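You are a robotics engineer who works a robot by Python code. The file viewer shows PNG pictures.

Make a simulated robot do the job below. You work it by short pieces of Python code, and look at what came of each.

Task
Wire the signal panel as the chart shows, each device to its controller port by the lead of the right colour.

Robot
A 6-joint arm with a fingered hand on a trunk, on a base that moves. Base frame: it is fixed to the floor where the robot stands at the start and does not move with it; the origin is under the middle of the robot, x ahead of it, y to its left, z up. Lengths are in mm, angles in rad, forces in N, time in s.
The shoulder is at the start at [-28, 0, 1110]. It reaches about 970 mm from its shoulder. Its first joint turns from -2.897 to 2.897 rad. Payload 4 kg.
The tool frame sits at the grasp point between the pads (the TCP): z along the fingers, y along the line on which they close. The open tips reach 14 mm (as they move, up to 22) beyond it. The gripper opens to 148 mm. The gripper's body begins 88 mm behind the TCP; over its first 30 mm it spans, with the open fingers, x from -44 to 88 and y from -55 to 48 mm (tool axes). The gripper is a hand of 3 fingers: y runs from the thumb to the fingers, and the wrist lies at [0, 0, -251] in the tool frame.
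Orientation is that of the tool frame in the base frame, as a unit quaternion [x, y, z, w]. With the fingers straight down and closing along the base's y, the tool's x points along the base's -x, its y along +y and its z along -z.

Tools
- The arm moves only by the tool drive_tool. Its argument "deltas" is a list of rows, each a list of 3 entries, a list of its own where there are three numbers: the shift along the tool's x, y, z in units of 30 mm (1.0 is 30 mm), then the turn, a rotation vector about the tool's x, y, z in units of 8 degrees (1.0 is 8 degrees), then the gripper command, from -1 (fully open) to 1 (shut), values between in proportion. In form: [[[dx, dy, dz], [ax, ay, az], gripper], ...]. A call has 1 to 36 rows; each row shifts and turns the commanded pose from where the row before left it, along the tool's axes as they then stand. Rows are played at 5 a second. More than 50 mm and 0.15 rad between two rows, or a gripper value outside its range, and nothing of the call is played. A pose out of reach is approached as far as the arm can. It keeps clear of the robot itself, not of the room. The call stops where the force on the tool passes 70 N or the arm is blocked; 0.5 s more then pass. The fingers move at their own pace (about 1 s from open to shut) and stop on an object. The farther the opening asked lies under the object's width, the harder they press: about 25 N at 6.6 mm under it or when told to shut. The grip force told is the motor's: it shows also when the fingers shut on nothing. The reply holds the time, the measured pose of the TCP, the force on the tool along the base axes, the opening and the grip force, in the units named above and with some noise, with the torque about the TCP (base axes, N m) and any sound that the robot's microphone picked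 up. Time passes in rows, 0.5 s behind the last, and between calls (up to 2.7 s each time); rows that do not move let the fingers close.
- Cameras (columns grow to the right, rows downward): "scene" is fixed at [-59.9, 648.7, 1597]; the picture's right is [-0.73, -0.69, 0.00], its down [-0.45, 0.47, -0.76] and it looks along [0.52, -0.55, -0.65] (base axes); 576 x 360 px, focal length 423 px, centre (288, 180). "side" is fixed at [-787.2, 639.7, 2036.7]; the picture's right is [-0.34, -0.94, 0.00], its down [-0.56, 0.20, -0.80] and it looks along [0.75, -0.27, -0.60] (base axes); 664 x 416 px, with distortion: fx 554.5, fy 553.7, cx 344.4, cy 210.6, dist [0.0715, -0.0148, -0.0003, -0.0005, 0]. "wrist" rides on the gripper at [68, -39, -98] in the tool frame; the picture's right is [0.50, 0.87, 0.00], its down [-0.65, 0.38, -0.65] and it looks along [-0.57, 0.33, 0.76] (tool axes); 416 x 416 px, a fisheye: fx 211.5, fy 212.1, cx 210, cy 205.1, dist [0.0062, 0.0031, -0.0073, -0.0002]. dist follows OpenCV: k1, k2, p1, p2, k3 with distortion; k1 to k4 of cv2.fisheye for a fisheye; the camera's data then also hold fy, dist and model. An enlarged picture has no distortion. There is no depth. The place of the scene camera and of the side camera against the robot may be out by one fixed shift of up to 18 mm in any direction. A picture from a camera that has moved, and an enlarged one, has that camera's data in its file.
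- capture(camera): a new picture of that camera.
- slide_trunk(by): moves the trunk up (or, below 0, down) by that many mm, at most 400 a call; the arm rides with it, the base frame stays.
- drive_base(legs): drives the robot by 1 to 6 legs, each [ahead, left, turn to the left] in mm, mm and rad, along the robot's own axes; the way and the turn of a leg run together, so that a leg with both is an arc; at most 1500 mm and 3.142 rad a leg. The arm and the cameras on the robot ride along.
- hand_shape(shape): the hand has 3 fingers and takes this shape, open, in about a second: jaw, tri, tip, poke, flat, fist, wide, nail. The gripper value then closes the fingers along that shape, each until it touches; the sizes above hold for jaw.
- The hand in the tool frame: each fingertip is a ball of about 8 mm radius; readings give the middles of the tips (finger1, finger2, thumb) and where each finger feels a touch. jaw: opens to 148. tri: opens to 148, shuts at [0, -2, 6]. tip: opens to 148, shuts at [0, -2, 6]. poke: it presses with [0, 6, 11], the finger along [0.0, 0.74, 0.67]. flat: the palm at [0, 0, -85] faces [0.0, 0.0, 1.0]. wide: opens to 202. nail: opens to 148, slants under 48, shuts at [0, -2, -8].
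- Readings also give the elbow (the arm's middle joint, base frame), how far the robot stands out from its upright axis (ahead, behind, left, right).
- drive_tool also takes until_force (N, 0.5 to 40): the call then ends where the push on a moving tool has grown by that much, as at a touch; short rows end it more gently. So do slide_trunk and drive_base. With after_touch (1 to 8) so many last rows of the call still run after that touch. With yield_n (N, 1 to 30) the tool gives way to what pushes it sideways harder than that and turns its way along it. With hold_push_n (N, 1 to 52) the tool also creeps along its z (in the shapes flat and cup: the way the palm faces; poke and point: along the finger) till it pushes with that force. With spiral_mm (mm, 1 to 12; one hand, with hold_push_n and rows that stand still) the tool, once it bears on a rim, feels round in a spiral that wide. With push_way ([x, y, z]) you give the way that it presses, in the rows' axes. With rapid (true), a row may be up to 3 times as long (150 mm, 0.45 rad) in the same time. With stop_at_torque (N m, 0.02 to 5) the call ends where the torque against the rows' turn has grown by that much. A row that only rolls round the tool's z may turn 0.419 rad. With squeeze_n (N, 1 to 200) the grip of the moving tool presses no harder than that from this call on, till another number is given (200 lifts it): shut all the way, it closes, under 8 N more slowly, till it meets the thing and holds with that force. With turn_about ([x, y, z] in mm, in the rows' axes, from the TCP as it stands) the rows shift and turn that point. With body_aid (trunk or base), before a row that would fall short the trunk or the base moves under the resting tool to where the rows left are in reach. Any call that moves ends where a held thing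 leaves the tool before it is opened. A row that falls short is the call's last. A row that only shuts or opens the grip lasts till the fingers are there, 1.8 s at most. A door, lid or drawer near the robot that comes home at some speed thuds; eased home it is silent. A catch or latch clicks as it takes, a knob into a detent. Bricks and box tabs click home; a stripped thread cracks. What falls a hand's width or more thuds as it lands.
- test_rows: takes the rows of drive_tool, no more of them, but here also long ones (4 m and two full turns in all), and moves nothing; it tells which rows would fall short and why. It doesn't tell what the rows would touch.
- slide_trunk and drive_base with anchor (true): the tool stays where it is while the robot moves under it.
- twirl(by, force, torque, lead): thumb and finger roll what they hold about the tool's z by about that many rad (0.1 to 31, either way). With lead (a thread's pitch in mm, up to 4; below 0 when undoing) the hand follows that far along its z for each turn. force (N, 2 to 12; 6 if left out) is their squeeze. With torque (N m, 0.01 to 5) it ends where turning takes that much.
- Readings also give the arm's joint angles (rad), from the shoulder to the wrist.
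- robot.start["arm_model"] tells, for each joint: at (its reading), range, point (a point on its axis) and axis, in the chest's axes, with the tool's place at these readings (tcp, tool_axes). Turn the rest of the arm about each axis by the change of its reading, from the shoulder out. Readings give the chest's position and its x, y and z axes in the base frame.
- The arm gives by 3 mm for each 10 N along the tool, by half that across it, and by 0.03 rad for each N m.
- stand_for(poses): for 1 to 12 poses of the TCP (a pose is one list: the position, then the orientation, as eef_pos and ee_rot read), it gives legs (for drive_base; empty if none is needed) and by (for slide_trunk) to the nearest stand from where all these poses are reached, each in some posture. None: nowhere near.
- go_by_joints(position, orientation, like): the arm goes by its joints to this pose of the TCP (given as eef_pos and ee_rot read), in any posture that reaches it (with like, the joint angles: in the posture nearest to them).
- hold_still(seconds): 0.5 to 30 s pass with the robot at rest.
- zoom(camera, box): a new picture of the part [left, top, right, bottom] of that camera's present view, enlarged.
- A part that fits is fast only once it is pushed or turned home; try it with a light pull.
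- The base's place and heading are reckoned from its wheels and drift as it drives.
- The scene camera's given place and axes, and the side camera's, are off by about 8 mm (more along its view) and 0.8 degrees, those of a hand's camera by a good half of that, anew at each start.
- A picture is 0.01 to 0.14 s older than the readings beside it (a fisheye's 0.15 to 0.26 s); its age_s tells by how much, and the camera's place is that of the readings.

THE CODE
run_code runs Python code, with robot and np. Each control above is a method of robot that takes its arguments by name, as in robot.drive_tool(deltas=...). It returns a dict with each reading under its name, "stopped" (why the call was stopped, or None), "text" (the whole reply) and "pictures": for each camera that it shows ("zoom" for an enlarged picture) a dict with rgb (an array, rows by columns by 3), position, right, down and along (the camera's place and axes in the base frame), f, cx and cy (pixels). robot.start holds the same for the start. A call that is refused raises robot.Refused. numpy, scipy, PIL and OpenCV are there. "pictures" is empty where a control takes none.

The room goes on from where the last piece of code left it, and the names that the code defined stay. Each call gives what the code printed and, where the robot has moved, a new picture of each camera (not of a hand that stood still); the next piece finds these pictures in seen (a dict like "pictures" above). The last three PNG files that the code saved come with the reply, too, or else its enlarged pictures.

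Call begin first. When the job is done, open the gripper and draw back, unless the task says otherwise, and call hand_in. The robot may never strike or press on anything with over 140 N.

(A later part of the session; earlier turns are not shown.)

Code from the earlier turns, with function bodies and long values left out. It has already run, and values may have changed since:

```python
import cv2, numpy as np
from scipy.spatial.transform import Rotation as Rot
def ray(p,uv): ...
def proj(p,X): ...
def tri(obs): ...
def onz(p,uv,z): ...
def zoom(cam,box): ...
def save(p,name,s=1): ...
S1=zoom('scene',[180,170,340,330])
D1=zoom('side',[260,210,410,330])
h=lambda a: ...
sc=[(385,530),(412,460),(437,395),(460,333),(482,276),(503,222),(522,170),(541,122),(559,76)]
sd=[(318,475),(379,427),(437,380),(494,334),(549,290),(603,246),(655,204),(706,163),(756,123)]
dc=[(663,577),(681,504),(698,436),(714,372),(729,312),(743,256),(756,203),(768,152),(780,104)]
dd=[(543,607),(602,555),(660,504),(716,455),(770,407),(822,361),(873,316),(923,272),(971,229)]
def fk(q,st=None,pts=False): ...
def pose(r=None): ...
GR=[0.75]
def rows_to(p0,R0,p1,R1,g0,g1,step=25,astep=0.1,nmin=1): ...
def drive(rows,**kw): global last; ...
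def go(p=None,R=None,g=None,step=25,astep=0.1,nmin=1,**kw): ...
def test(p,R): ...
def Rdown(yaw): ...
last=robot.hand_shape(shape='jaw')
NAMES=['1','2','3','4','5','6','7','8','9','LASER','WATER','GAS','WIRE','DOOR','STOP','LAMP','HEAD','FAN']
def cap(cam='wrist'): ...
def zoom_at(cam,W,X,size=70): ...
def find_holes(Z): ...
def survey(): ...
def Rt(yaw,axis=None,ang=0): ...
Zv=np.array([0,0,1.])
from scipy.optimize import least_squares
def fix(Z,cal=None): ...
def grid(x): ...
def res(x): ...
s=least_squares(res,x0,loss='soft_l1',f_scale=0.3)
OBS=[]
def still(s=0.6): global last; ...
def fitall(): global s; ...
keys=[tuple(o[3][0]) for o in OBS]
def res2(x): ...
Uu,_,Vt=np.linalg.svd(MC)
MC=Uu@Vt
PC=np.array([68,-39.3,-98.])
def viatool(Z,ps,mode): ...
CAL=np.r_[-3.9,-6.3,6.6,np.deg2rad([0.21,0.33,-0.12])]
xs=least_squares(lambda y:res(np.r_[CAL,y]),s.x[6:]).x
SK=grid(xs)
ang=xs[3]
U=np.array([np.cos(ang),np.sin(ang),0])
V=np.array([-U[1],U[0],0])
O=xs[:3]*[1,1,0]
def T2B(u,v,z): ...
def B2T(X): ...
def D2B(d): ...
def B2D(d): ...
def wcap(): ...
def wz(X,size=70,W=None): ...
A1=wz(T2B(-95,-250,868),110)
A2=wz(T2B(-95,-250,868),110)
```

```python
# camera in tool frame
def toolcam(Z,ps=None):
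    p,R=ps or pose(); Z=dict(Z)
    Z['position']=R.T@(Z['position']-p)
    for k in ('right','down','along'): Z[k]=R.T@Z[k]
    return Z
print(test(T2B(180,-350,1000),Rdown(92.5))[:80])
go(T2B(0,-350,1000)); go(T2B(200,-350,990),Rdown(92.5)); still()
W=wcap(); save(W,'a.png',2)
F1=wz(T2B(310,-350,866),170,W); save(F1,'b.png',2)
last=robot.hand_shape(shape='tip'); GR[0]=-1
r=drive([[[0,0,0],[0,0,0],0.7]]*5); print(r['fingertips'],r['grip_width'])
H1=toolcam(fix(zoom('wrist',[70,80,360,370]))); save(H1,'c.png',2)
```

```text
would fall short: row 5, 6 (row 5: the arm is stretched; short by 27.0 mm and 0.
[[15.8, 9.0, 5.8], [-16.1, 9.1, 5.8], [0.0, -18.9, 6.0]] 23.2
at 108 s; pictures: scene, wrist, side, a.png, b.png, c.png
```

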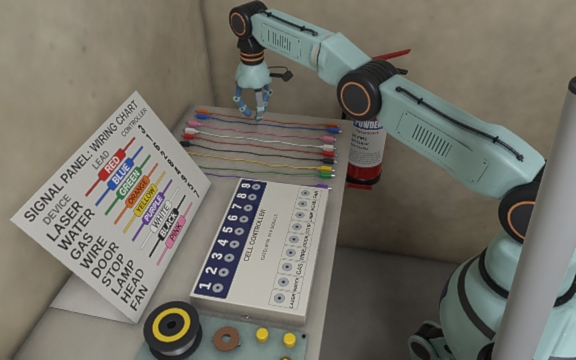

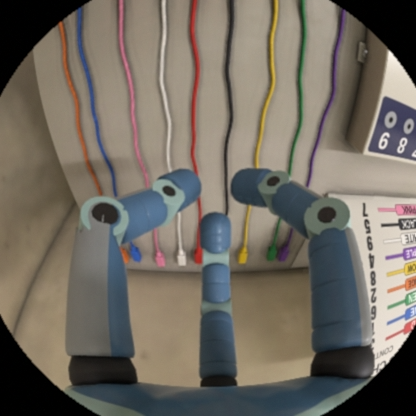

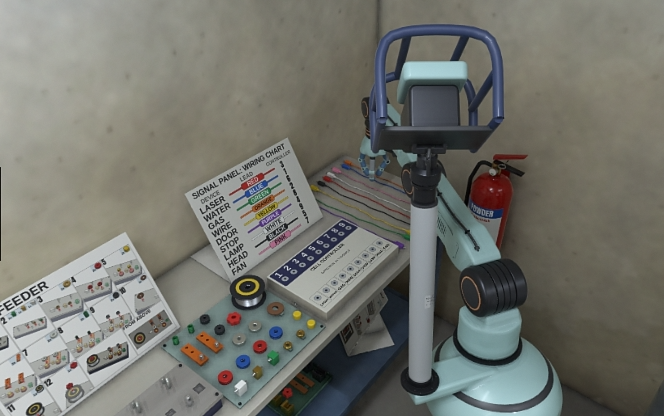

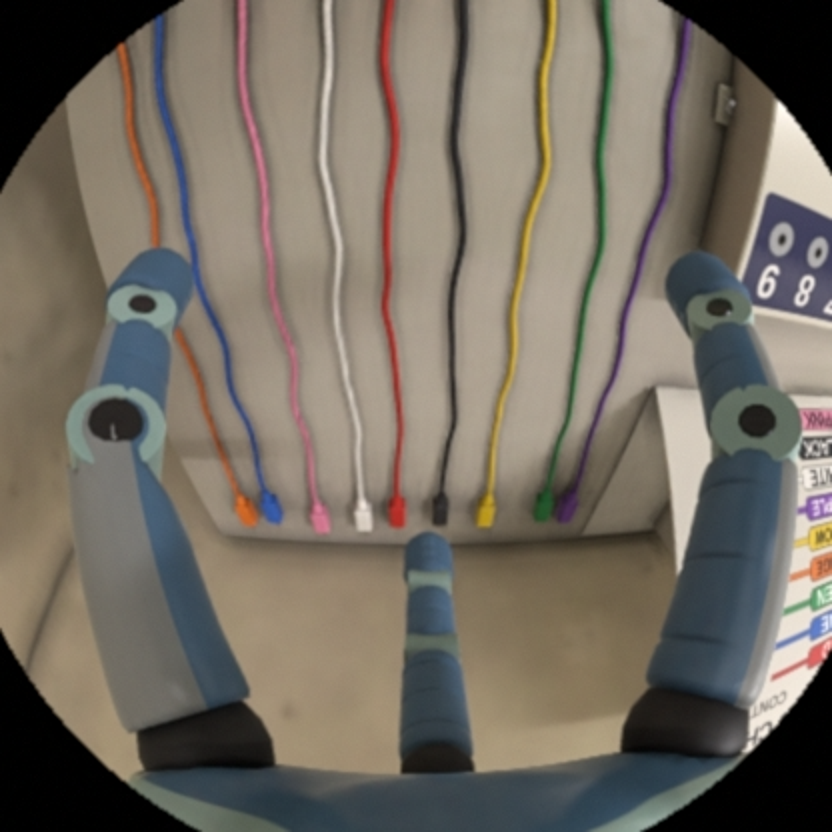

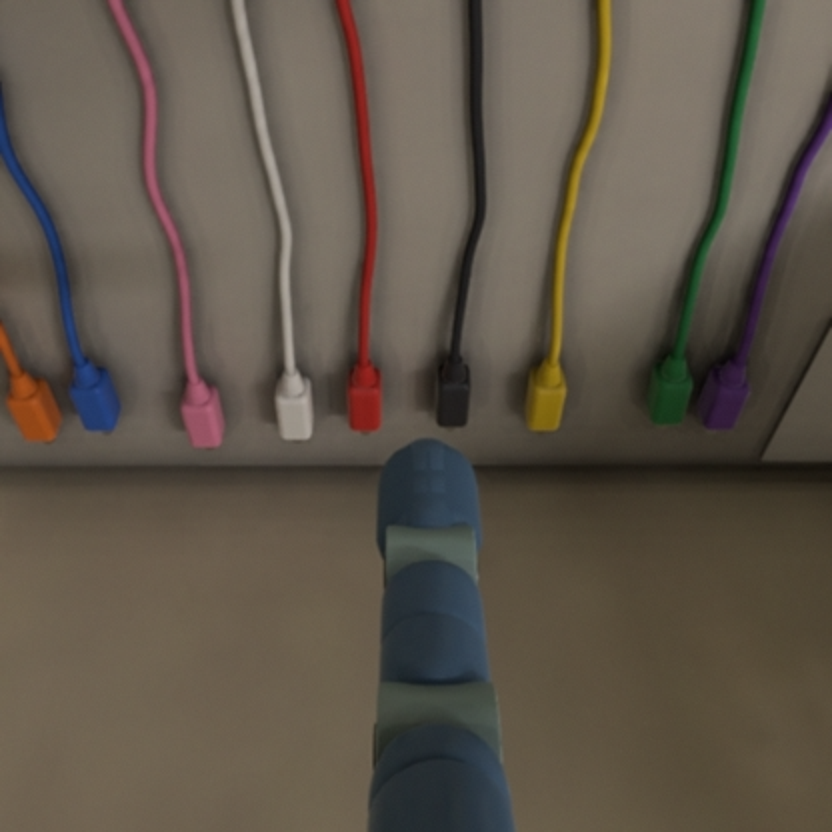

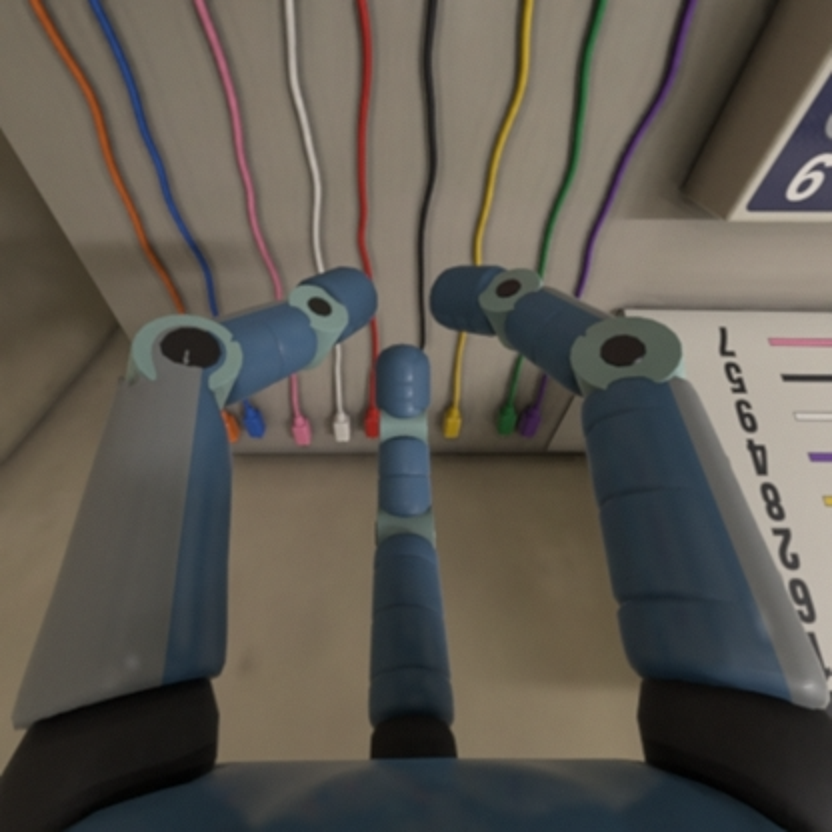

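```python
print(last['text']); print(B2T(pose()[0]))
def onplane(Z,uv,n,d):
    o,dd=ray(Z,uv); n=np.array(n,float); return o+dd*(d-o@n)/(dd@n)
# thumb plane x=0, side face at x=+8 ; finger1 plane normal (0.5,-0.866)
for nm,q,off in [('th k1',(190,347),8),('th k2',(320,305),7),('th base',(130,740),0),('th tip ctr',(345,298),0)]:
    X=onplane(H1,h(q),[1,0,0],off); print(nm,X)
for nm,q,off in [('f1 k1',(623,351),8),('f1 k2',(509,287),7),('f1 base',(720,730),0),('f1 tip ctr',(463,297),0)]:
    X=onplane(H1,h(q),[0.5,-0.866,0],off); print(nm,X, X[:2]@[0.866,0.5])
for f in last['fingertips']:
    print((proj(H1,f)+0.5)*2-0.5, 2*8*H1['f']/np.linalg.norm(np.array(f)-H1['position']))
for n,q in [('orange',(35,412)),('blue',(96,402)),('pink',(202,418)),('white',(294,410)),('red',(365,402)),('black',(453,397)),('yellow',(546,401)),('green',(670,396)),('purple',(725,402))]:
    print(n,B2T(onz(F1,h(q),866)))
print('wall',B2T(onz(F1,h((300,470)),859)),'chart foot',B2T(onz(F1,h((762,460)),859)))
W0=W
for n,q in [('chart front corner',(655,388)),('table right edge',(70,120)),('table right edge',(185,460))]:
    print(n,B2T(onz(W0,h(q),859)))
```

```text
clock: 108.3
eef_pos: [683.7, 11.4, 993.2]
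ee_rot: [-0.021, 1.0, 0.001, -0.001]
wrist_force: [0.3, 0.1, 0.0]
mean force: [-0.02, -0.08, 0.17]
moment: [0.03, -0.01, -0.02]
grip_width: 23.2
grasp_force: 0.2
shape: tip
fingertips: [[15.8, 9.0, 5.8], [-16.1, 9.1, 5.8], [0.0, -18.9, 6.0]]
joint angles: [-0.016, 1.117, 0.0, 0.253, -0.002, 1.625, -1.6]
elbow: [338.6, 5.3, 1186.2]
joints allow a turn about the tool's z of: [4.538, -1.396]
trunk travel left (down, up): [-261.0, 56.0]
robot x, y, heading: [-4.0, -1.7, 0.0]
stands out: [739.0, 287.0, 355.0, 260.0]
chest position: [-58.3, -0.1, 1114.6]
chest axes: [[0.9893, 0.0, -0.1456], [0.0, 1.0, 0.0], [0.1456, 0.0, 0.9893]]
[ 110.25 -348.84  993.2 ]
th k1 [  8.   -53.59 -36.87]
th k2 [  7.   -31.72  -7.74]
th base [  0.   -39.2  -85.61]
th tip ctr [  0.   -22.89  10.18]
f1 k1 [ 47.59  18.24 -35.57] 50.337786048720304
f1 k2 [34.45 11.81 -1.57] 35.74234731016591
f1 base [ 32.89  18.99 -84.91] 37.97645088785768
f1 tip ctr [18.5  10.68 12.24] 21.36296078689837
[456.47 312.64] 24.872251919163936
[403.86 372.42] 21.790206080031474
[355.14 310.94] 25.155227558489262
orange [ 339.74 -512.21  866.  ]
blue [ 332.52 -484.43  866.  ]
pink [ 344.13 -441.38  866.  ]
white [ 338.24 -401.1   866.  ]
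red [ 332.46 -370.5   866.  ]
black [ 328.89 -333.26  866.  ]
yellow [ 331.7  -293.62  866.  ]
green [ 328.13 -241.56  866.  ]
purple [ 332.37 -217.19  866.  ]
wall [ 397.22 -403.78  859.  ] chart foot [ 388.58 -183.54  859.  ]
chart front corner [ 196.81 -179.66  859.  ]
table right edge [  -4.88 -559.71  859.  ]
table right edge [ 276.12 -555.96  859.  ]
at 108 s; pictures: none, as the robot has not moved
```

```python
def safego(p,R=None,**kw):
    R=pose()[1] if R is None else R
    tx=test(p,R)
    if not tx.startswith('every row'):
        raise Exception('unreachable: '+tx[:400])
    return go(p,R,**kw)
safego(T2B(0,-100,1000),Rdown(92.5)); safego(T2B(0,0,925))
r=still(); print(B2T(r['eef_pos']),r.get('mean force'))
r=go(T2B(0,0,905),step=1.5,until_force=1.5); print(r['text']); print(B2T(r['eef_pos']))
r=still(); print(r['text'])
save(fix(zoom('wrist',[150,130,280,260])),'a.png',2)
Sc=cap('scene'); save(zoom('scene',[230,180,326,260]),'b.png',2)
save(zoom('side',[300,210,390,290]),'c.png',1.5)
```

```text
[  1.39  -0.82 927.1 ] [0.26, 0.13, -0.06]
STOPPED: stopped in row 9: the force on the tool changed by as much as was asked; the commanded pose now lies on the row's line, as far along as the tool got
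clock: 115.5
eef_pos: [401.2, 247.1, 913.6]
ee_rot: [-0.023, 1.0, -0.001, 0.002]
wrist_force: [-0.2, 0.6, -0.1]
moment: [-0.01, -0.03, -0.01]
grip_width: 23.1
grasp_force: 0.1
shape: tip
fingertips: [[15.8, 9.0, 5.8], [-15.7, 8.9, 5.1], [0.0, -18.9, 6.0]]
joint angles: [-0.534, 0.461, 0.0, 1.836, -0.115, 0.719, -0.998]
elbow: [189.6, 99.3, 1399.8]
joints allow a turn about the tool's z of: [4.014, -1.92]
trunk travel left (down, up): [-261.0, 56.0]
robot x, y, heading: [-4.0, -1.7, 0.0]
stands out: [461.0, 287.0, 355.0, 260.0]
chest position: [-58.3, -0.1, 1114.6]
chest axes: [[0.9893, 0.0, -0.1456], [0.0, 1.0, 0.0], [0.1456, 0.0, 0.9893]]
stopped in row 9: the force on the tool changed by as much as was asked; the commanded pose now lies on the row's line, as far along as the tool got
[ -1.07   1.82 913.6 ]
clock: 116.1
eef_pos: [401.2, 247.2, 913.6]
ee_rot: [-0.023, 1.0, -0.001, 0.002]
wrist_force: [-0.1, -0.9, -0.3]
mean force: [0.27, -0.13, -0.08]
moment: [0.01, -0.02, -0.03]
grip_width: 23.1
grasp_force: 0.0
shape: tip
fingertips: [[15.8, 9.0, 5.8], [-15.7, 8.9, 5.1], [0.0, -18.9, 6.0]]
joint angles: [-0.534, 0.461, 0.0, 1.836, -0.115, 0.721, -0.998]
elbow: [189.6, 99.3, 1399.8]
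trunk travel left (down, up): [-261.0, 56.0]
robot x, y, heading: [-4.0, -1.7, 0.0]
stands out: [461.0, 287.0, 355.0, 260.0]
chest position: [-58.3, -0.1, 1114.6]
chest axes: [[0.9893, 0.0, -0.1456], [0.0, 1.0, 0.0], [0.1456, 0.0, 0.9893]]
at 116 s; pictures: scene, wrist, side, a.png, b.png, c.png
```

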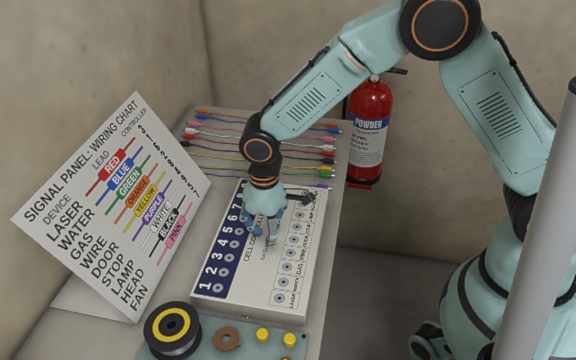

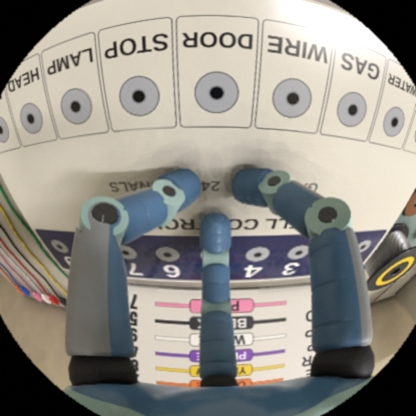

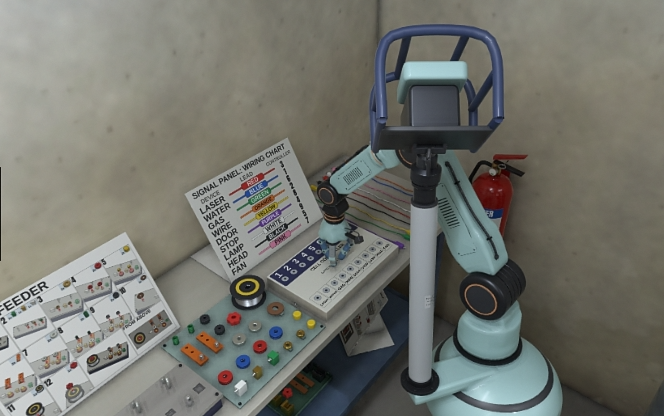

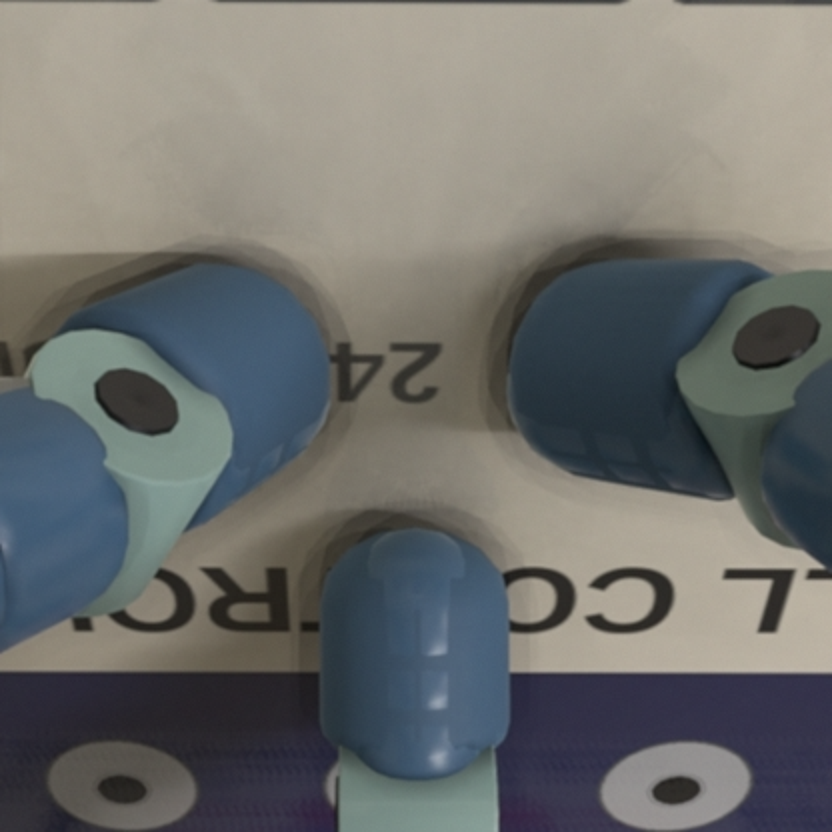

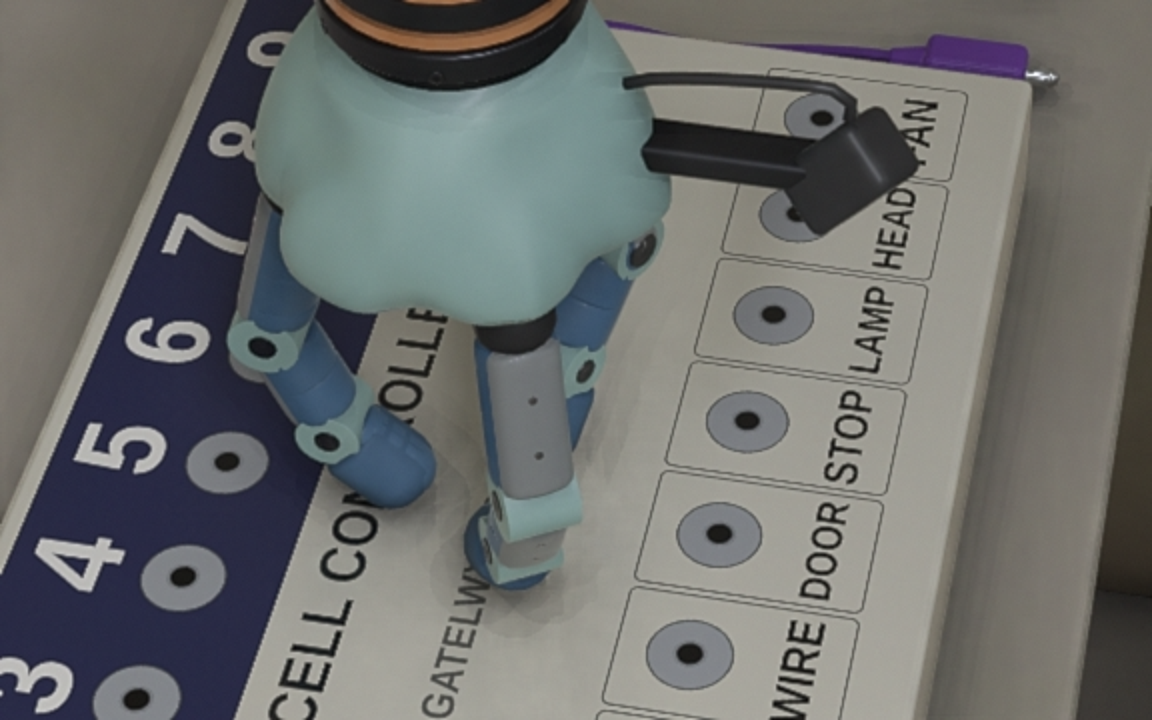

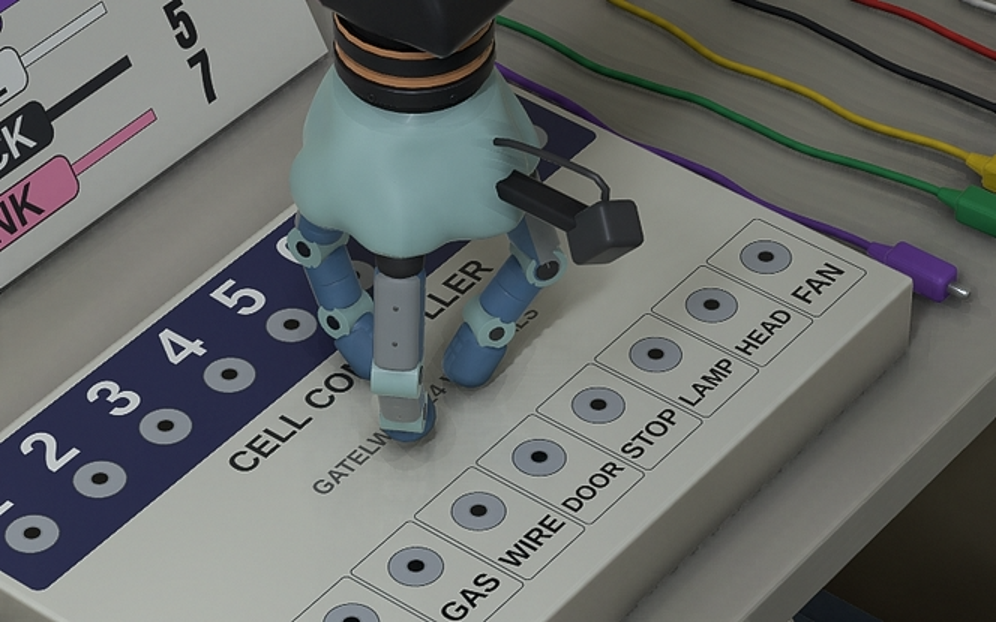

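```python
go(T2B(0,0,960)); safego(T2B(0,-150,1000))
def Rgrasp(pd,t,top='thumb'):
    # pd: horizontal pin direction (base), t: tilt from vertical in deg, toward the pin
    pd=np.array(pd,float);pd[2]=0;pd/=np.linalg.norm(pd); t=np.deg2rad(t)
    z=pd*np.sin(t)-Zv*np.cos(t); up=pd*np.cos(t)+Zv*np.sin(t)
    y=-up; R=np.column_stack([np.cross(y,z),y,z])
    if top=='f1': R=R@Rot.from_rotvec([0,0,np.deg2rad(-120)]).as_matrix()
    if top=='f2': R=R@Rot.from_rotvec([0,0,np.deg2rad(120)]).as_matrix()
    return R
print(Rgrasp(U,45,'f1')@[0.866,0.5,0])
for nm,p,R in [('far red',T2B(332,-370,875),Rgrasp(U,45)),('far orange',T2B(340,-512,875),Rgrasp(U,45)),('far purple',T2B(332,-217,875),Rgrasp(U,45)),('near red',T2B(-98,-360,875),Rgrasp(-U,45)),('panel -v',T2B(0,-120,915),Rgrasp(-V,45)),('table -v',T2B(0,-330,875),Rgrasp(-V,45)),('panel +u',T2B(0,-120,915),Rgrasp(U,45))]:
    print(nm,test(p,R)[:500]); print('   ',robot.stand_for(poses=[list(map(float,p))+list(map(float,Rot.from_matrix(R).as_quat()))])['text'])
```

```text
[0.6  0.38 0.71]
far red would fall short: row 12, 13, 14, 15, 16 (row 12: joint 6 at its end (1 is at the shoulder); short by 16.0 mm and 0.087 rad; no clear posture reaches the last pose from here; it does with the base 100.0 mm ahead and 0.0 to the left; with body_aid the robot looks for a place from which the rows are in reach)
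fingertips at the last pose, as now bent (base frame): [[890.0, 98.0, 863.0], [872.0, 125.0, 863.0], [898.0, 122.0, 882.0]]
    legs: [[225.0, 0.0, 0.0]]
by: 0.0
far orange would fall short: row 11, 12, 13, 14, 15, 16 (row 11: joint 6 at its end (1 is at the shoulder); short by 11.0 mm and 0.052 rad; no clear posture reaches the last pose from here; it does with the base 200.0 mm ahead and 0.0 to the left; with body_aid the robot looks for a place from which the rows are in reach)
fingertips at the last pose, as now bent (base frame): [[973.0, -17.0, 863.0], [955.0, 10.0, 863.0], [981.0, 7.0, 883.0]]
    legs: [[300.0, -75.0, 0.0]]
by: 0.0
far purple would fall short: row 14, 15, 16 (row 14: joint 6 at its end (1 is at the shoulder); short by 23.0 mm and 0.157 rad; another posture of the arm reaches the last pose; with body_aid the robot looks for a place from which the rows are in reach)
fingertips at the last pose, as now bent (base frame): [[807.0, 227.0, 862.0], [790.0, 254.0, 862.0], [816.0, 252.0, 882.0]]
    legs: [[150.0, 0.0, 0.0]]
by: 0.0
near red every row is in reach
fingertips at the last pose, as now bent (base frame): [[508.0, -95.0, 864.0], [525.0, -122.0, 864.0], [500.0, -119.0, 884.0]]
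    legs: [[150.0, 0.0, 0.0]]
by: 0.0
panel -v every row is in reach
fingertips at the last pose, as now bent (base frame): [[454.0, 139.0, 903.0], [481.0, 156.0, 903.0], [478.0, 130.0, 923.0]]
    legs: []
by: 0.0
table -v every row is in reach
fingertips at the last pose, as now bent (base frame): [[567.0, -39.0, 864.0], [594.0, -22.0, 864.0], [591.0, -47.0, 884.0]]
    legs: []
by: 0.0
panel +u would fall short: row 13, 14, 15, 16 (row 13: joint 4 at its end (1 is at the shoulder); short by 6.0 mm and 0.14 rad; another posture of the arm reaches the last pose; with body_aid the robot looks for a place from which the rows are in reach)
fingertips at the last pose, as now bent (base frame): [[476.0, 131.0, 903.0], [458.0, 158.0, 903.0], [484.0, 155.0, 923.0]]
    legs: []
by: 0.0
at 119 s; pictures: scene, wrist, side
```

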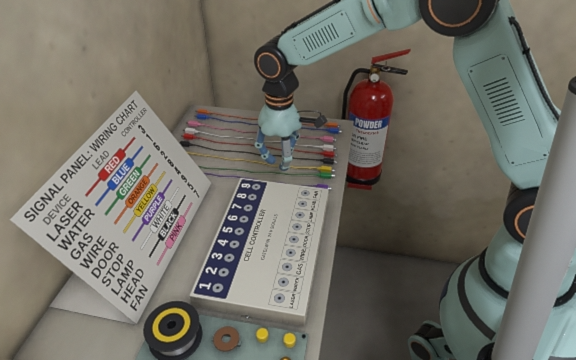

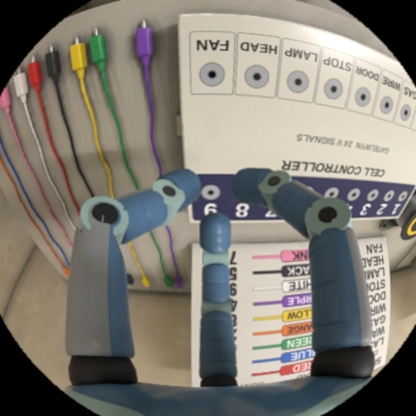

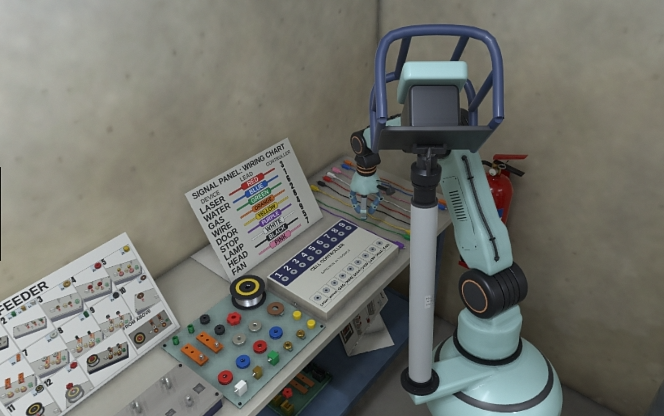

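```python
safego(T2B(-60,-340,960),Rdown(92.5)); still()
CALS={'wrist':CAL}
for cam,ZZ,pts in [('scene',S1,sc+dc),('side',D1,sd+dd)]:
    Wc=cap(cam); ob=[]
    for n,q in zip(NAMES,pts):
        X=onz(ZZ,h(q),900)
        Zs=zoom_at(cam,Wc,X,60 if cam=='scene' else 69)
        q2=proj(Zs,X); c=[c for c,e in find_holes(Zs) if np.linalg.norm(c-q2)<12]
        if not c:
            g=cv2.GaussianBlur(cv2.cvtColor(Zs['rgb'],cv2.COLOR_RGB2GRAY).astype(float),(0,0),0.7)
            x,y=int(q2[0]),int(q2[1]); pt=g[y-11:y+12,x-11:x+12]; w=np.clip((pt.min()+np.median(pt))/2-pt,0,None)
            yy,xx=np.mgrid[-11:12,-11:12]; c=[np.array([x+(w*xx).sum()/w.sum(),y+(w*yy).sum()/w.sum()])]
        ob.append((n,Zs,c[0]))
    def rs(x): return np.r_[np.concatenate([proj(fix(Zs,x),SK[n])-c for n,Zs,c in ob]),x[:3]/30]
    ss=least_squares(rs,np.zeros(6)); CALS[cam]=ss.x; print(cam,ss.x[:3],ss.x[3:]*57.3,np.sqrt((ss.fun[:-3]**2).mean()),np.abs(ss.fun[:-3]).max())
def cz(cam,X,size=None):
    Wc=fix(cap(cam),CALS[cam]); size=size or (60 if cam=='scene' else 70)
    return fix(zoom_at(cam,Wc,X,size),CALS[cam])
def ik(p,R,q0=None):
    q0=np.array(last['joint angles'] if q0 is None else q0,float); idx=[0,1,3,4,5,6]
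    def f(x):
        q=np.zeros(7);q[idx]=x; pp,RR=fk(q)
        return np.r_[(pp-p)/200,Rot.from_matrix(R.T@RR).as_rotvec()]
    s_=least_squares(f,q0[idx]); q=np.zeros(7);q[idx]=s_.x
    return q,np.linalg.norm(s_.fun)*200
N1=fix(zoom('wrist',[95,50,335,190])); save(N1,'a.png',2.5)
for v in [-217,-267,-293,-330,-360,-390,-430,-490]:
    print(v,*ik(T2B(-92,v,875),Rgrasp(-U,45)),*ik(T2B(-92,v,875),Rgrasp(-U,45,'f1')))
```

```text
scene [ -2.19   0.6  -27.33] [-0.5  -0.49  0.06] 0.0771079461236001 0.17822832130059396
side [  0.55   0.47 -20.78] [-0.18 -0.08 -0.4 ] 0.1260436508928962 0.34768957416471835
-217 [-0.17  0.93  0.    1.23 -0.29  1.59 -0.27] 1.7998008937326438e-13 [-0.17  0.93  0.    1.23 -0.29  1.59 -2.37] 6.039631210702393e-13
-267 [-0.1   0.99  0.    1.1  -0.34  1.64 -0.35] 4.109386559412613e-09 [-0.1   0.99  0.    1.1  -0.34  1.64 -2.45] 3.6823613595640267e-13
-293 [-0.07  1.02  0.    1.02 -0.36  1.67 -0.4 ] 4.011959669745992e-09 [-0.07  1.02  0.    1.02 -0.36  1.67 -2.49] 1.37187464143653e-13
-330 [-0.02  1.09  0.    0.88 -0.38  1.72 -0.47] 9.472677631339363e-09 [-0.02  1.09  0.    0.88 -0.38  1.72 -2.56] 2.6483612581770907e-11
-360 [ 0.02  1.16  0.    0.73 -0.41  1.78 -0.53] 8.355340557198743e-08 [ 0.02  1.16  0.    0.73 -0.41  1.78 -2.62] 1.0076508909001314e-08
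-390 [ 0.05  1.27  0.    0.5  -0.44  1.88 -0.62] 6.032827187076914e-11 [ 0.05  1.27  0.    0.5  -0.44  1.88 -2.71] 5.403263780623492e-13
-430 [ 0.09  1.4   0.    0.21 -0.49  1.96 -0.73] 11.147688066246541 [ 0.09  1.4   0.    0.21 -0.49  1.96 -2.82] 11.144959332978244
-490 [ 0.15  1.38  0.    0.21 -0.52  1.85 -0.79] 36.239579782788134 [ 0.15  1.38  0.    0.21 -0.52  1.85 -2.89] 36.234899450061015
at 122 s; pictures: scene, wrist, side, a.png
```

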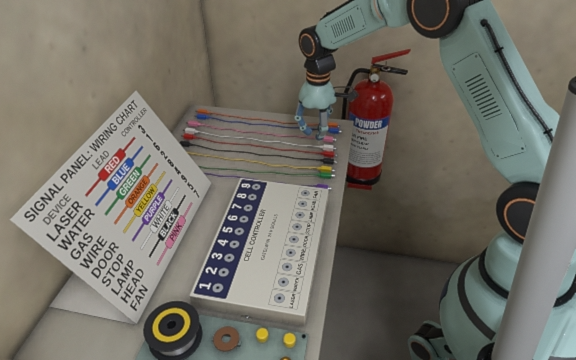

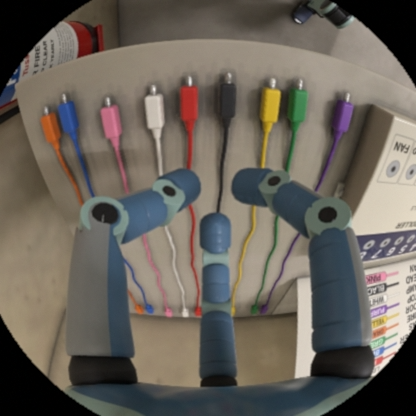

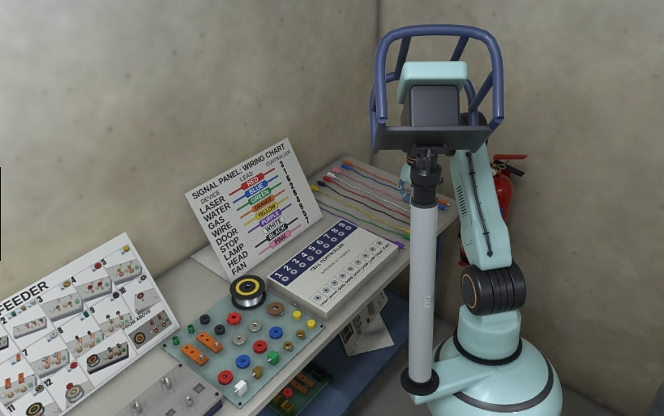

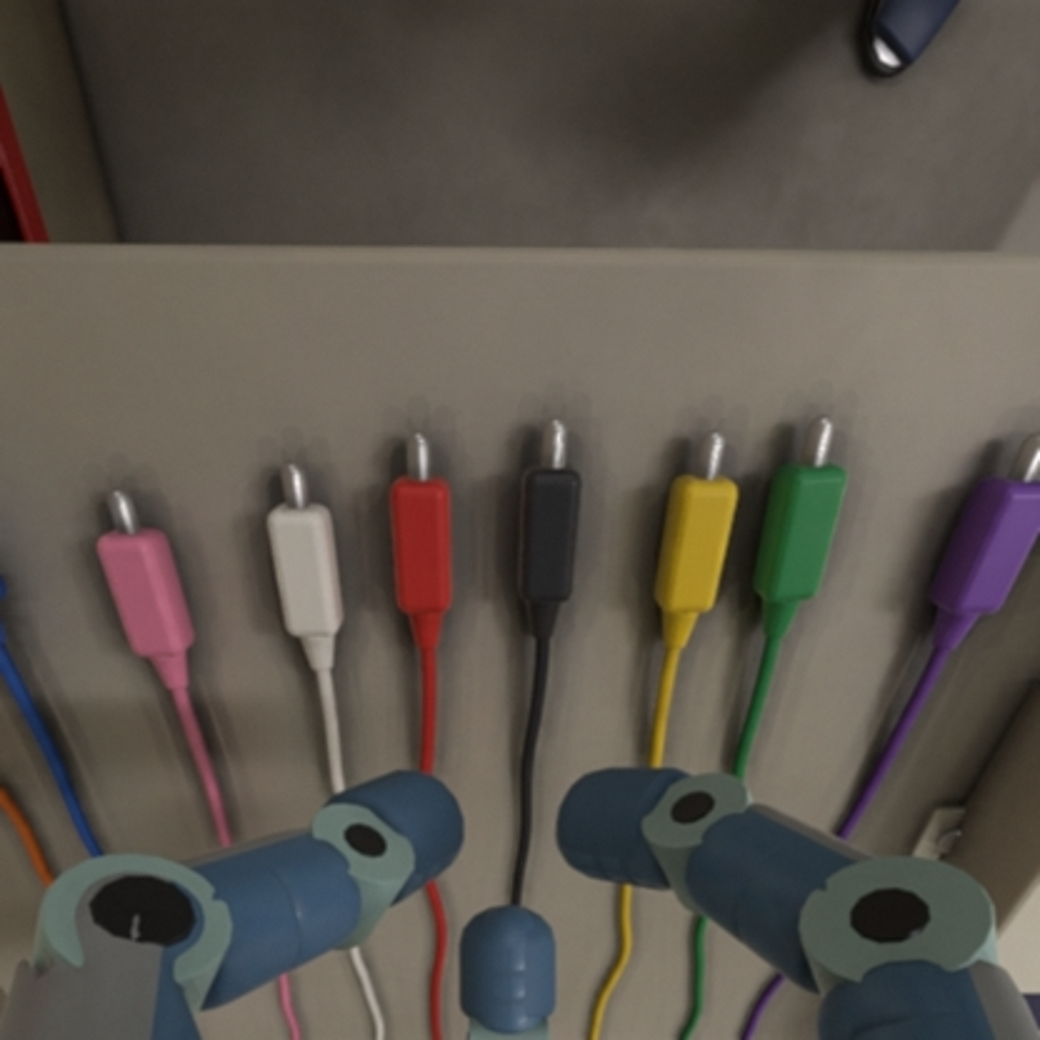

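```python
hh=lambda a,s:(np.array(a)+0.5)/s-0.5
NP={}
for n,a,b in [('pink',(119,490),(178,688)),('white',(292,463),(322,668)),('red',(418,432),(428,648)),('black',(555,419),(541,638)),('yellow',(714,432),(675,648)),('green',(822,417),(775,637))]:
    A=onz(N1,hh(a,2.5),866);B=onz(N1,hh(b,2.5),866); NP[n]=(A,B); print(n,B2T(A),B2T(B),np.linalg.norm(A-B))
def goto(p,R=None,tol=0.5,**kw):
    R=pose()[1] if R is None else R
    r=safego(p,R,**kw)
    for i in range(3):
        if r['stopped']: break
        p0,R0=pose()
        if np.linalg.norm(p0-p)<tol and np.linalg.norm(Rot.from_matrix(R0.T@R).as_rotvec())<0.006: break
        r=drive(rows_to(p0,R0,np.array(p,float),R,GR[0],GR[0])+[[[0,0,0],[0,0,0],GR[0]]])
    return r
def grasp_pose(tip,back,zs,t=45,top='thumb',s=21,hgt=8.5,r=17.3):
    # side fingers' ball centres go s mm behind the body's front face, hgt over the surface zs
    pd=(tip-back)*[1,1,0]; pd/=np.linalg.norm(pd); R=Rgrasp(pd,t,top)
    c=(tip+back)/2+pd*(15-s); c[2]=zs+hgt
    up=pd*np.cos(np.deg2rad(t))+Zv*np.sin(np.deg2rad(t))
    return c+up*r/2-R[:,2]*6,R
p,R=grasp_pose(*NP['red'],859.4); print(B2T(p))
r=goto(p+Zv*50,R); print(r['text'])
save(wz((NP['red'][0]+NP['red'][1])/2,160),'a.png',2); save(cz('scene',p,90),'b.png',2)
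```

```text
pink [-111.62 -435.1   866.  ] [ -61.5 -436.3  866. ] 50.126067616822105
white [-117.33 -392.03  866.  ] [ -67.64 -393.11  866.  ] 49.7107997810605
red [-123.52 -361.68  866.  ] [ -73.49 -362.29  866.  ] 50.031813206242745
black [-126.11 -330.1   866.  ] [ -76.39 -330.57  866.  ] 49.718703796914454
yellow [-123.83 -293.03  866.  ] [ -73.73 -292.55  866.  ] 50.098809451621214
green [-126.76 -268.88  866.  ] [ -76.9  -265.16  866.  ] 50.00071285887775
[ -94.38 -362.04  878.26]
clock: 126.3
eef_pos: [518.0, -110.5, 928.7]
ee_rot: [0.449, 0.806, -0.338, -0.184]
wrist_force: [-0.9, -0.1, -0.8]
moment: [-0.02, -0.03, -0.04]
grip_width: 23.1
grasp_force: 0.1
shape: tip
fingertips: [[15.8, 9.0, 5.8], [-17.7, 9.0, 5.6], [0.0, -18.9, 6.0]]
joint angles: [0.023, 1.07, 0.0, 0.756, -0.415, 1.845, -0.55]
elbow: [336.0, -7.8, 1205.3]
joints allow a turn about the tool's z of: [3.491, -2.443]
trunk travel left (down, up): [-261.0, 56.0]
robot x, y, heading: [-4.0, -1.7, 0.0]
stands out: [728.0, 287.0, 355.0, 260.0]
chest position: [-58.2, 0.0, 1114.6]
chest axes: [[0.9893, 0.0, -0.1456], [0.0, 1.0, -0.0001], [0.1456, 0.0001, 0.9893]]
at 126 s; pictures: scene, wrist, side, a.png, b.png
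```

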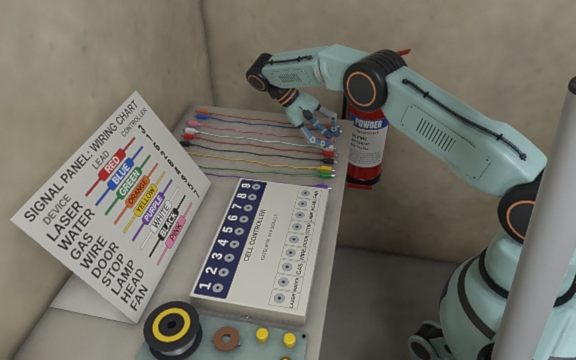

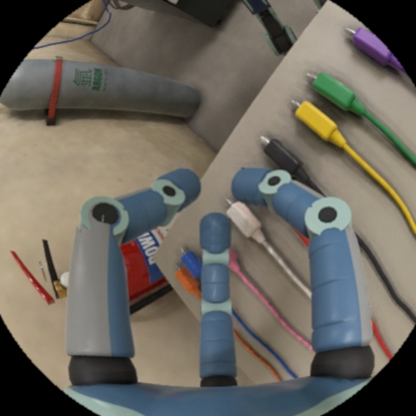

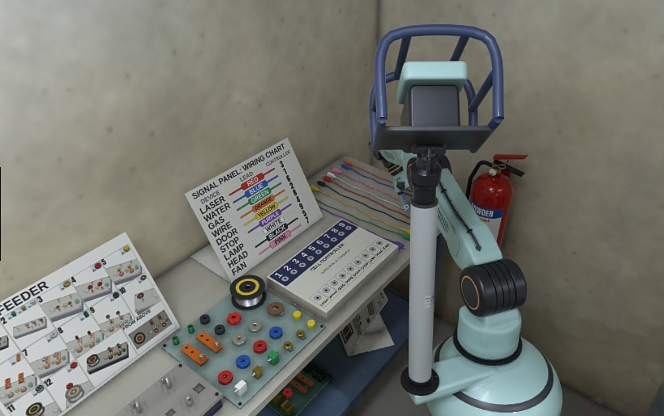

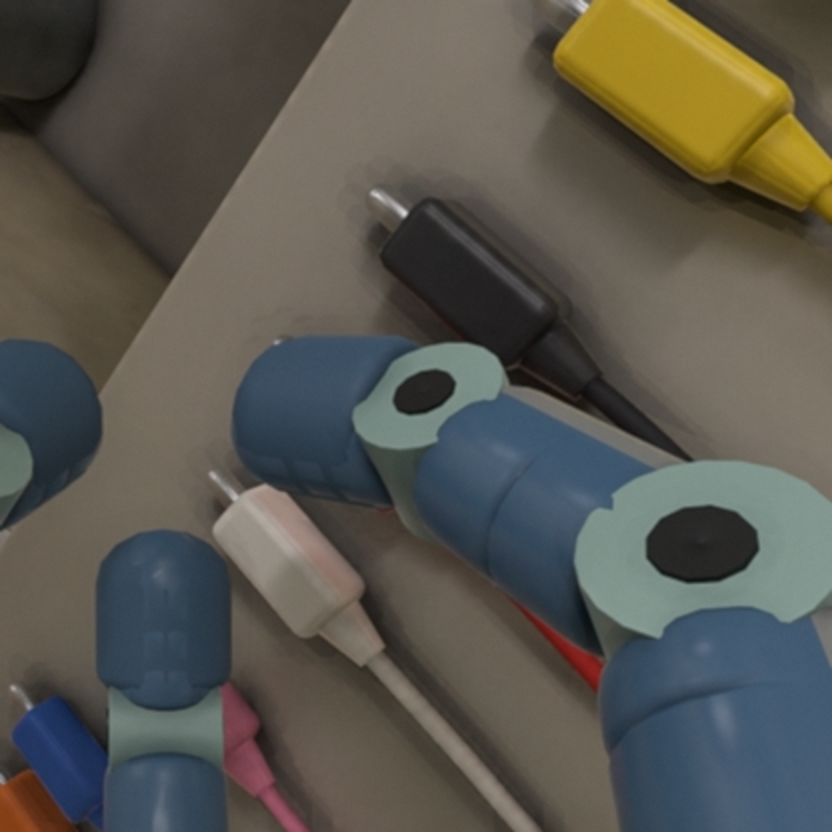

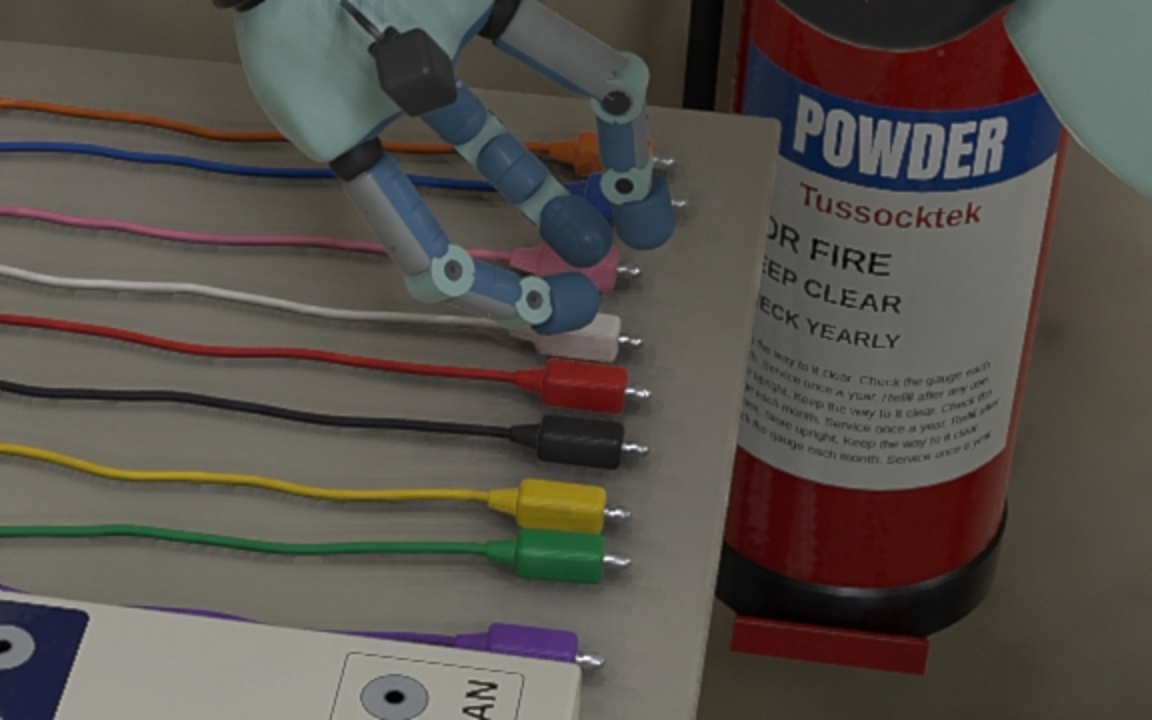

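```python
p,R=grasp_pose(*NP['red'],859.4,top='f1',hgt=9.0)
pd=(NP['red'][0]-NP['red'][1]);pd/=np.linalg.norm(pd)
r=goto(p+Zv*50,R); 
r=drive([[[0,0,0],[0,0,0],0.66]]*3); print(r['fingertips'],r['grip_width'])
def tips(r=None):
    r=r or last; p,R=pose(r); return np.array([B2T(p+R@np.array(f)) for f in r['fingertips']])
r=goto(p-pd*22+Zv*20,R); 
r=go(p-pd*22+Zv*1,step=3,until_force=2.5); print(r['text']); print(tips())
still()
save(wz((NP['red'][0]+NP['red'][1])/2,160),'a.png',2); save(cz('scene',p,60),'b.png',2)
```

```text
[[18.4, 9.6, 5.5], [-17.4, 9.6, 6.1], [-0.4, -21.0, 5.4]] 26.6
STOPPED: stopped in row 7: the force on the tool changed by as much as was asked; the commanded pose now lies on the row's line, as far along as the tool got
clock: 137.0
eef_pos: [538.7, -98.7, 881.3]
ee_rot: [-0.474, 0.793, -0.005, -0.383]
wrist_force: [-0.1, -0.9, 1.1]
moment: [-0.02, -0.04, -0.01]
grip_width: 24.7
grasp_force: 0.1
shape: tip
fingertips: [[18.4, 9.6, 5.5], [-17.4, 9.6, 6.1], [0.3, -20.4, 5.5]]
touch: [-, -, [-4.6, -22.4, 15.1]]
joint angles: [0.009, 1.295, 0.0, 0.421, -0.415, 1.951, -2.679]
elbow: [348.1, -5.0, 1121.1]
joints allow a turn about the tool's z of: [5.585, -0.349]
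trunk travel left (down, up): [-261.0, 56.0]
robot x, y, heading: [-4.0, -1.7, 0.0]
stands out: [748.0, 287.0, 355.0, 260.0]
chest position: [-58.3, -0.1, 1114.6]
chest axes: [[0.9894, 0.0, -0.1455], [0.0, 1.0, 0.0], [0.1455, 0.0, 0.9894]]
stopped in row 7: the force on the tool changed by as much as was asked; the commanded pose now lies on the row's line, as far along as the tool got
[[ -89.76 -364.27  892.08]
 [ -68.02 -346.66  869.75]
 [ -68.34 -381.49  870.35]]
at 138 s; pictures: scene, wrist, side, a.png, b.png
```

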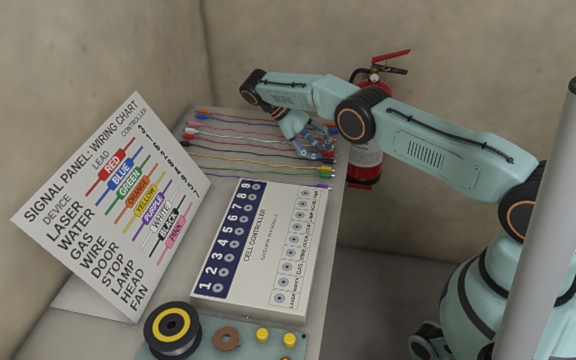

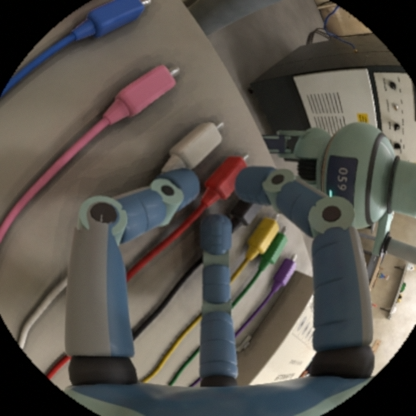

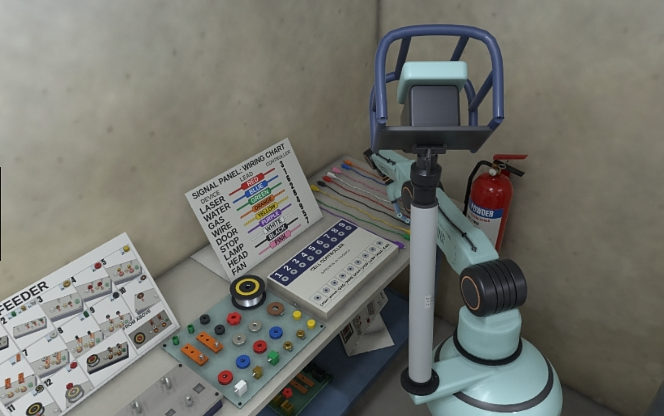

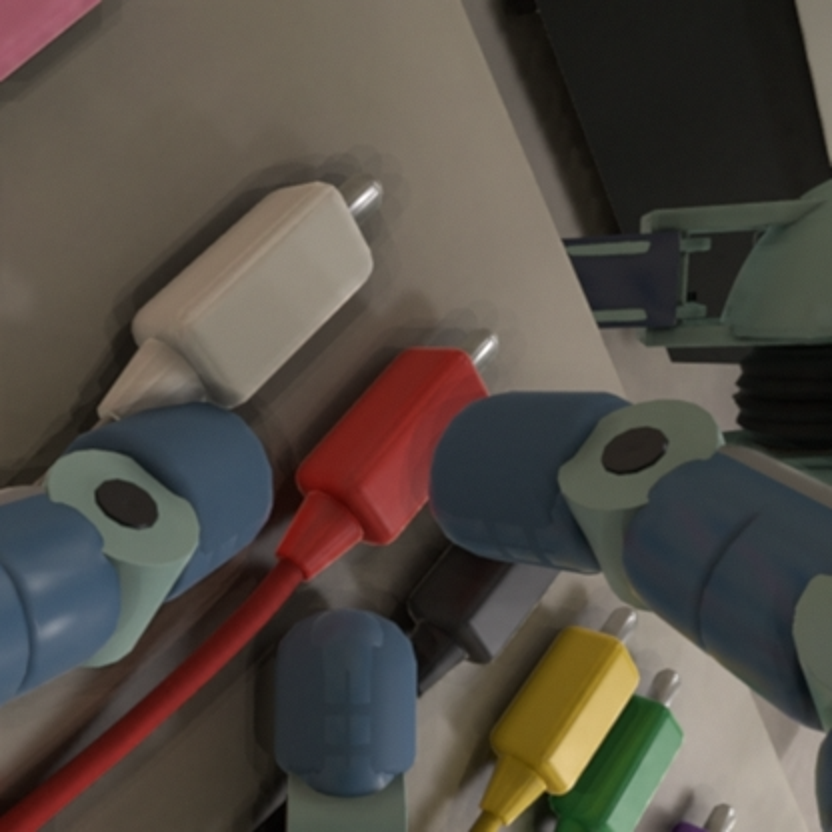

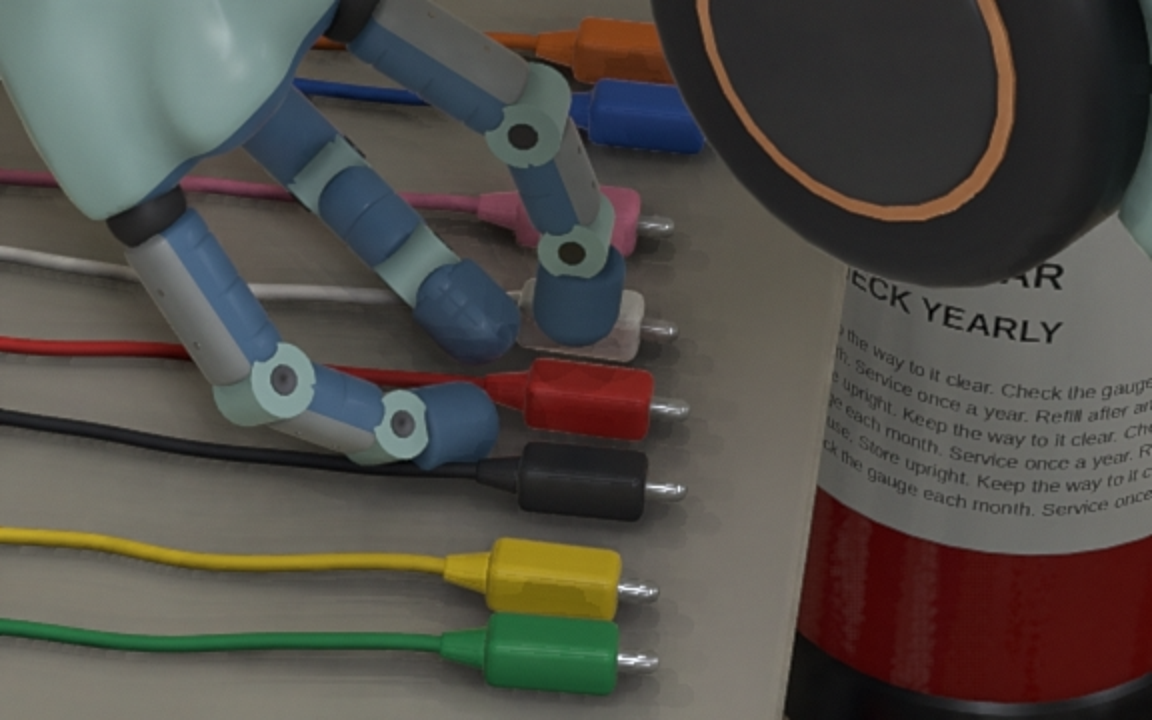

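```python
Zr=wz((NP['red'][0]+NP['red'][1])/2,160)
print(B2T(onz(Zr,h((492,336)),866)),B2T(onz(Zr,h((291,571)),866)))
p,R=grasp_pose(*NP['red'],859.4,top='f1',hgt=11.3,s=20)
r=goto(p-pd*23,R); print(tips())
r=go(p,R,step=3,until_force=4); print(r['text']); print(tips())
still()
save(wz((NP['red'][0]+NP['red'][1])/2,130),'a.png',2); save(cz('scene',p,60),'b.png',2)
```

```text
[-124.5 -360.8  866. ] [ -73.81 -361.72  866.  ]
[[ -91.8  -364.43  892.05]
 [ -70.16 -346.66  869.74]
 [ -70.38 -382.09  869.7 ]]
clock: 141.9
eef_pos: [518.0, -109.7, 882.1]
ee_rot: [-0.474, 0.793, -0.006, -0.383]
wrist_force: [0.1, 0.2, 2.4]
moment: [-0.04, -0.02, -0.01]
grip_width: 25.7
grasp_force: 0.0
shape: tip
fingertips: [[18.4, 9.6, 5.5], [-17.4, 9.6, 6.1], [-0.4, -19.6, 5.5]]
touch: [-, -, [-5.0, -22.4, 15.0]]
joint angles: [0.023, 1.141, 0.0, 0.747, -0.405, 1.785, -2.62]
elbow: [339.0, -5.9, 1179.9]
joints allow a turn about the tool's z of: [5.585, -0.349]
trunk travel left (down, up): [-261.0, 56.0]
robot x, y, heading: [-4.0, -1.7, 0.0]
stands out: [728.0, 287.0, 355.0, 260.0]
chest position: [-58.4, 0.0, 1114.6]
chest axes: [[0.9894, 0.0, -0.1455], [0.0, 1.0, -0.0001], [0.1455, 0.0001, 0.9894]]
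[[-113.13 -362.4   892.89]
 [ -91.4  -344.81  870.52]
 [ -91.53 -378.6   871.04]]
at 143 s; pictures: scene, wrist, side, a.png, b.png
```

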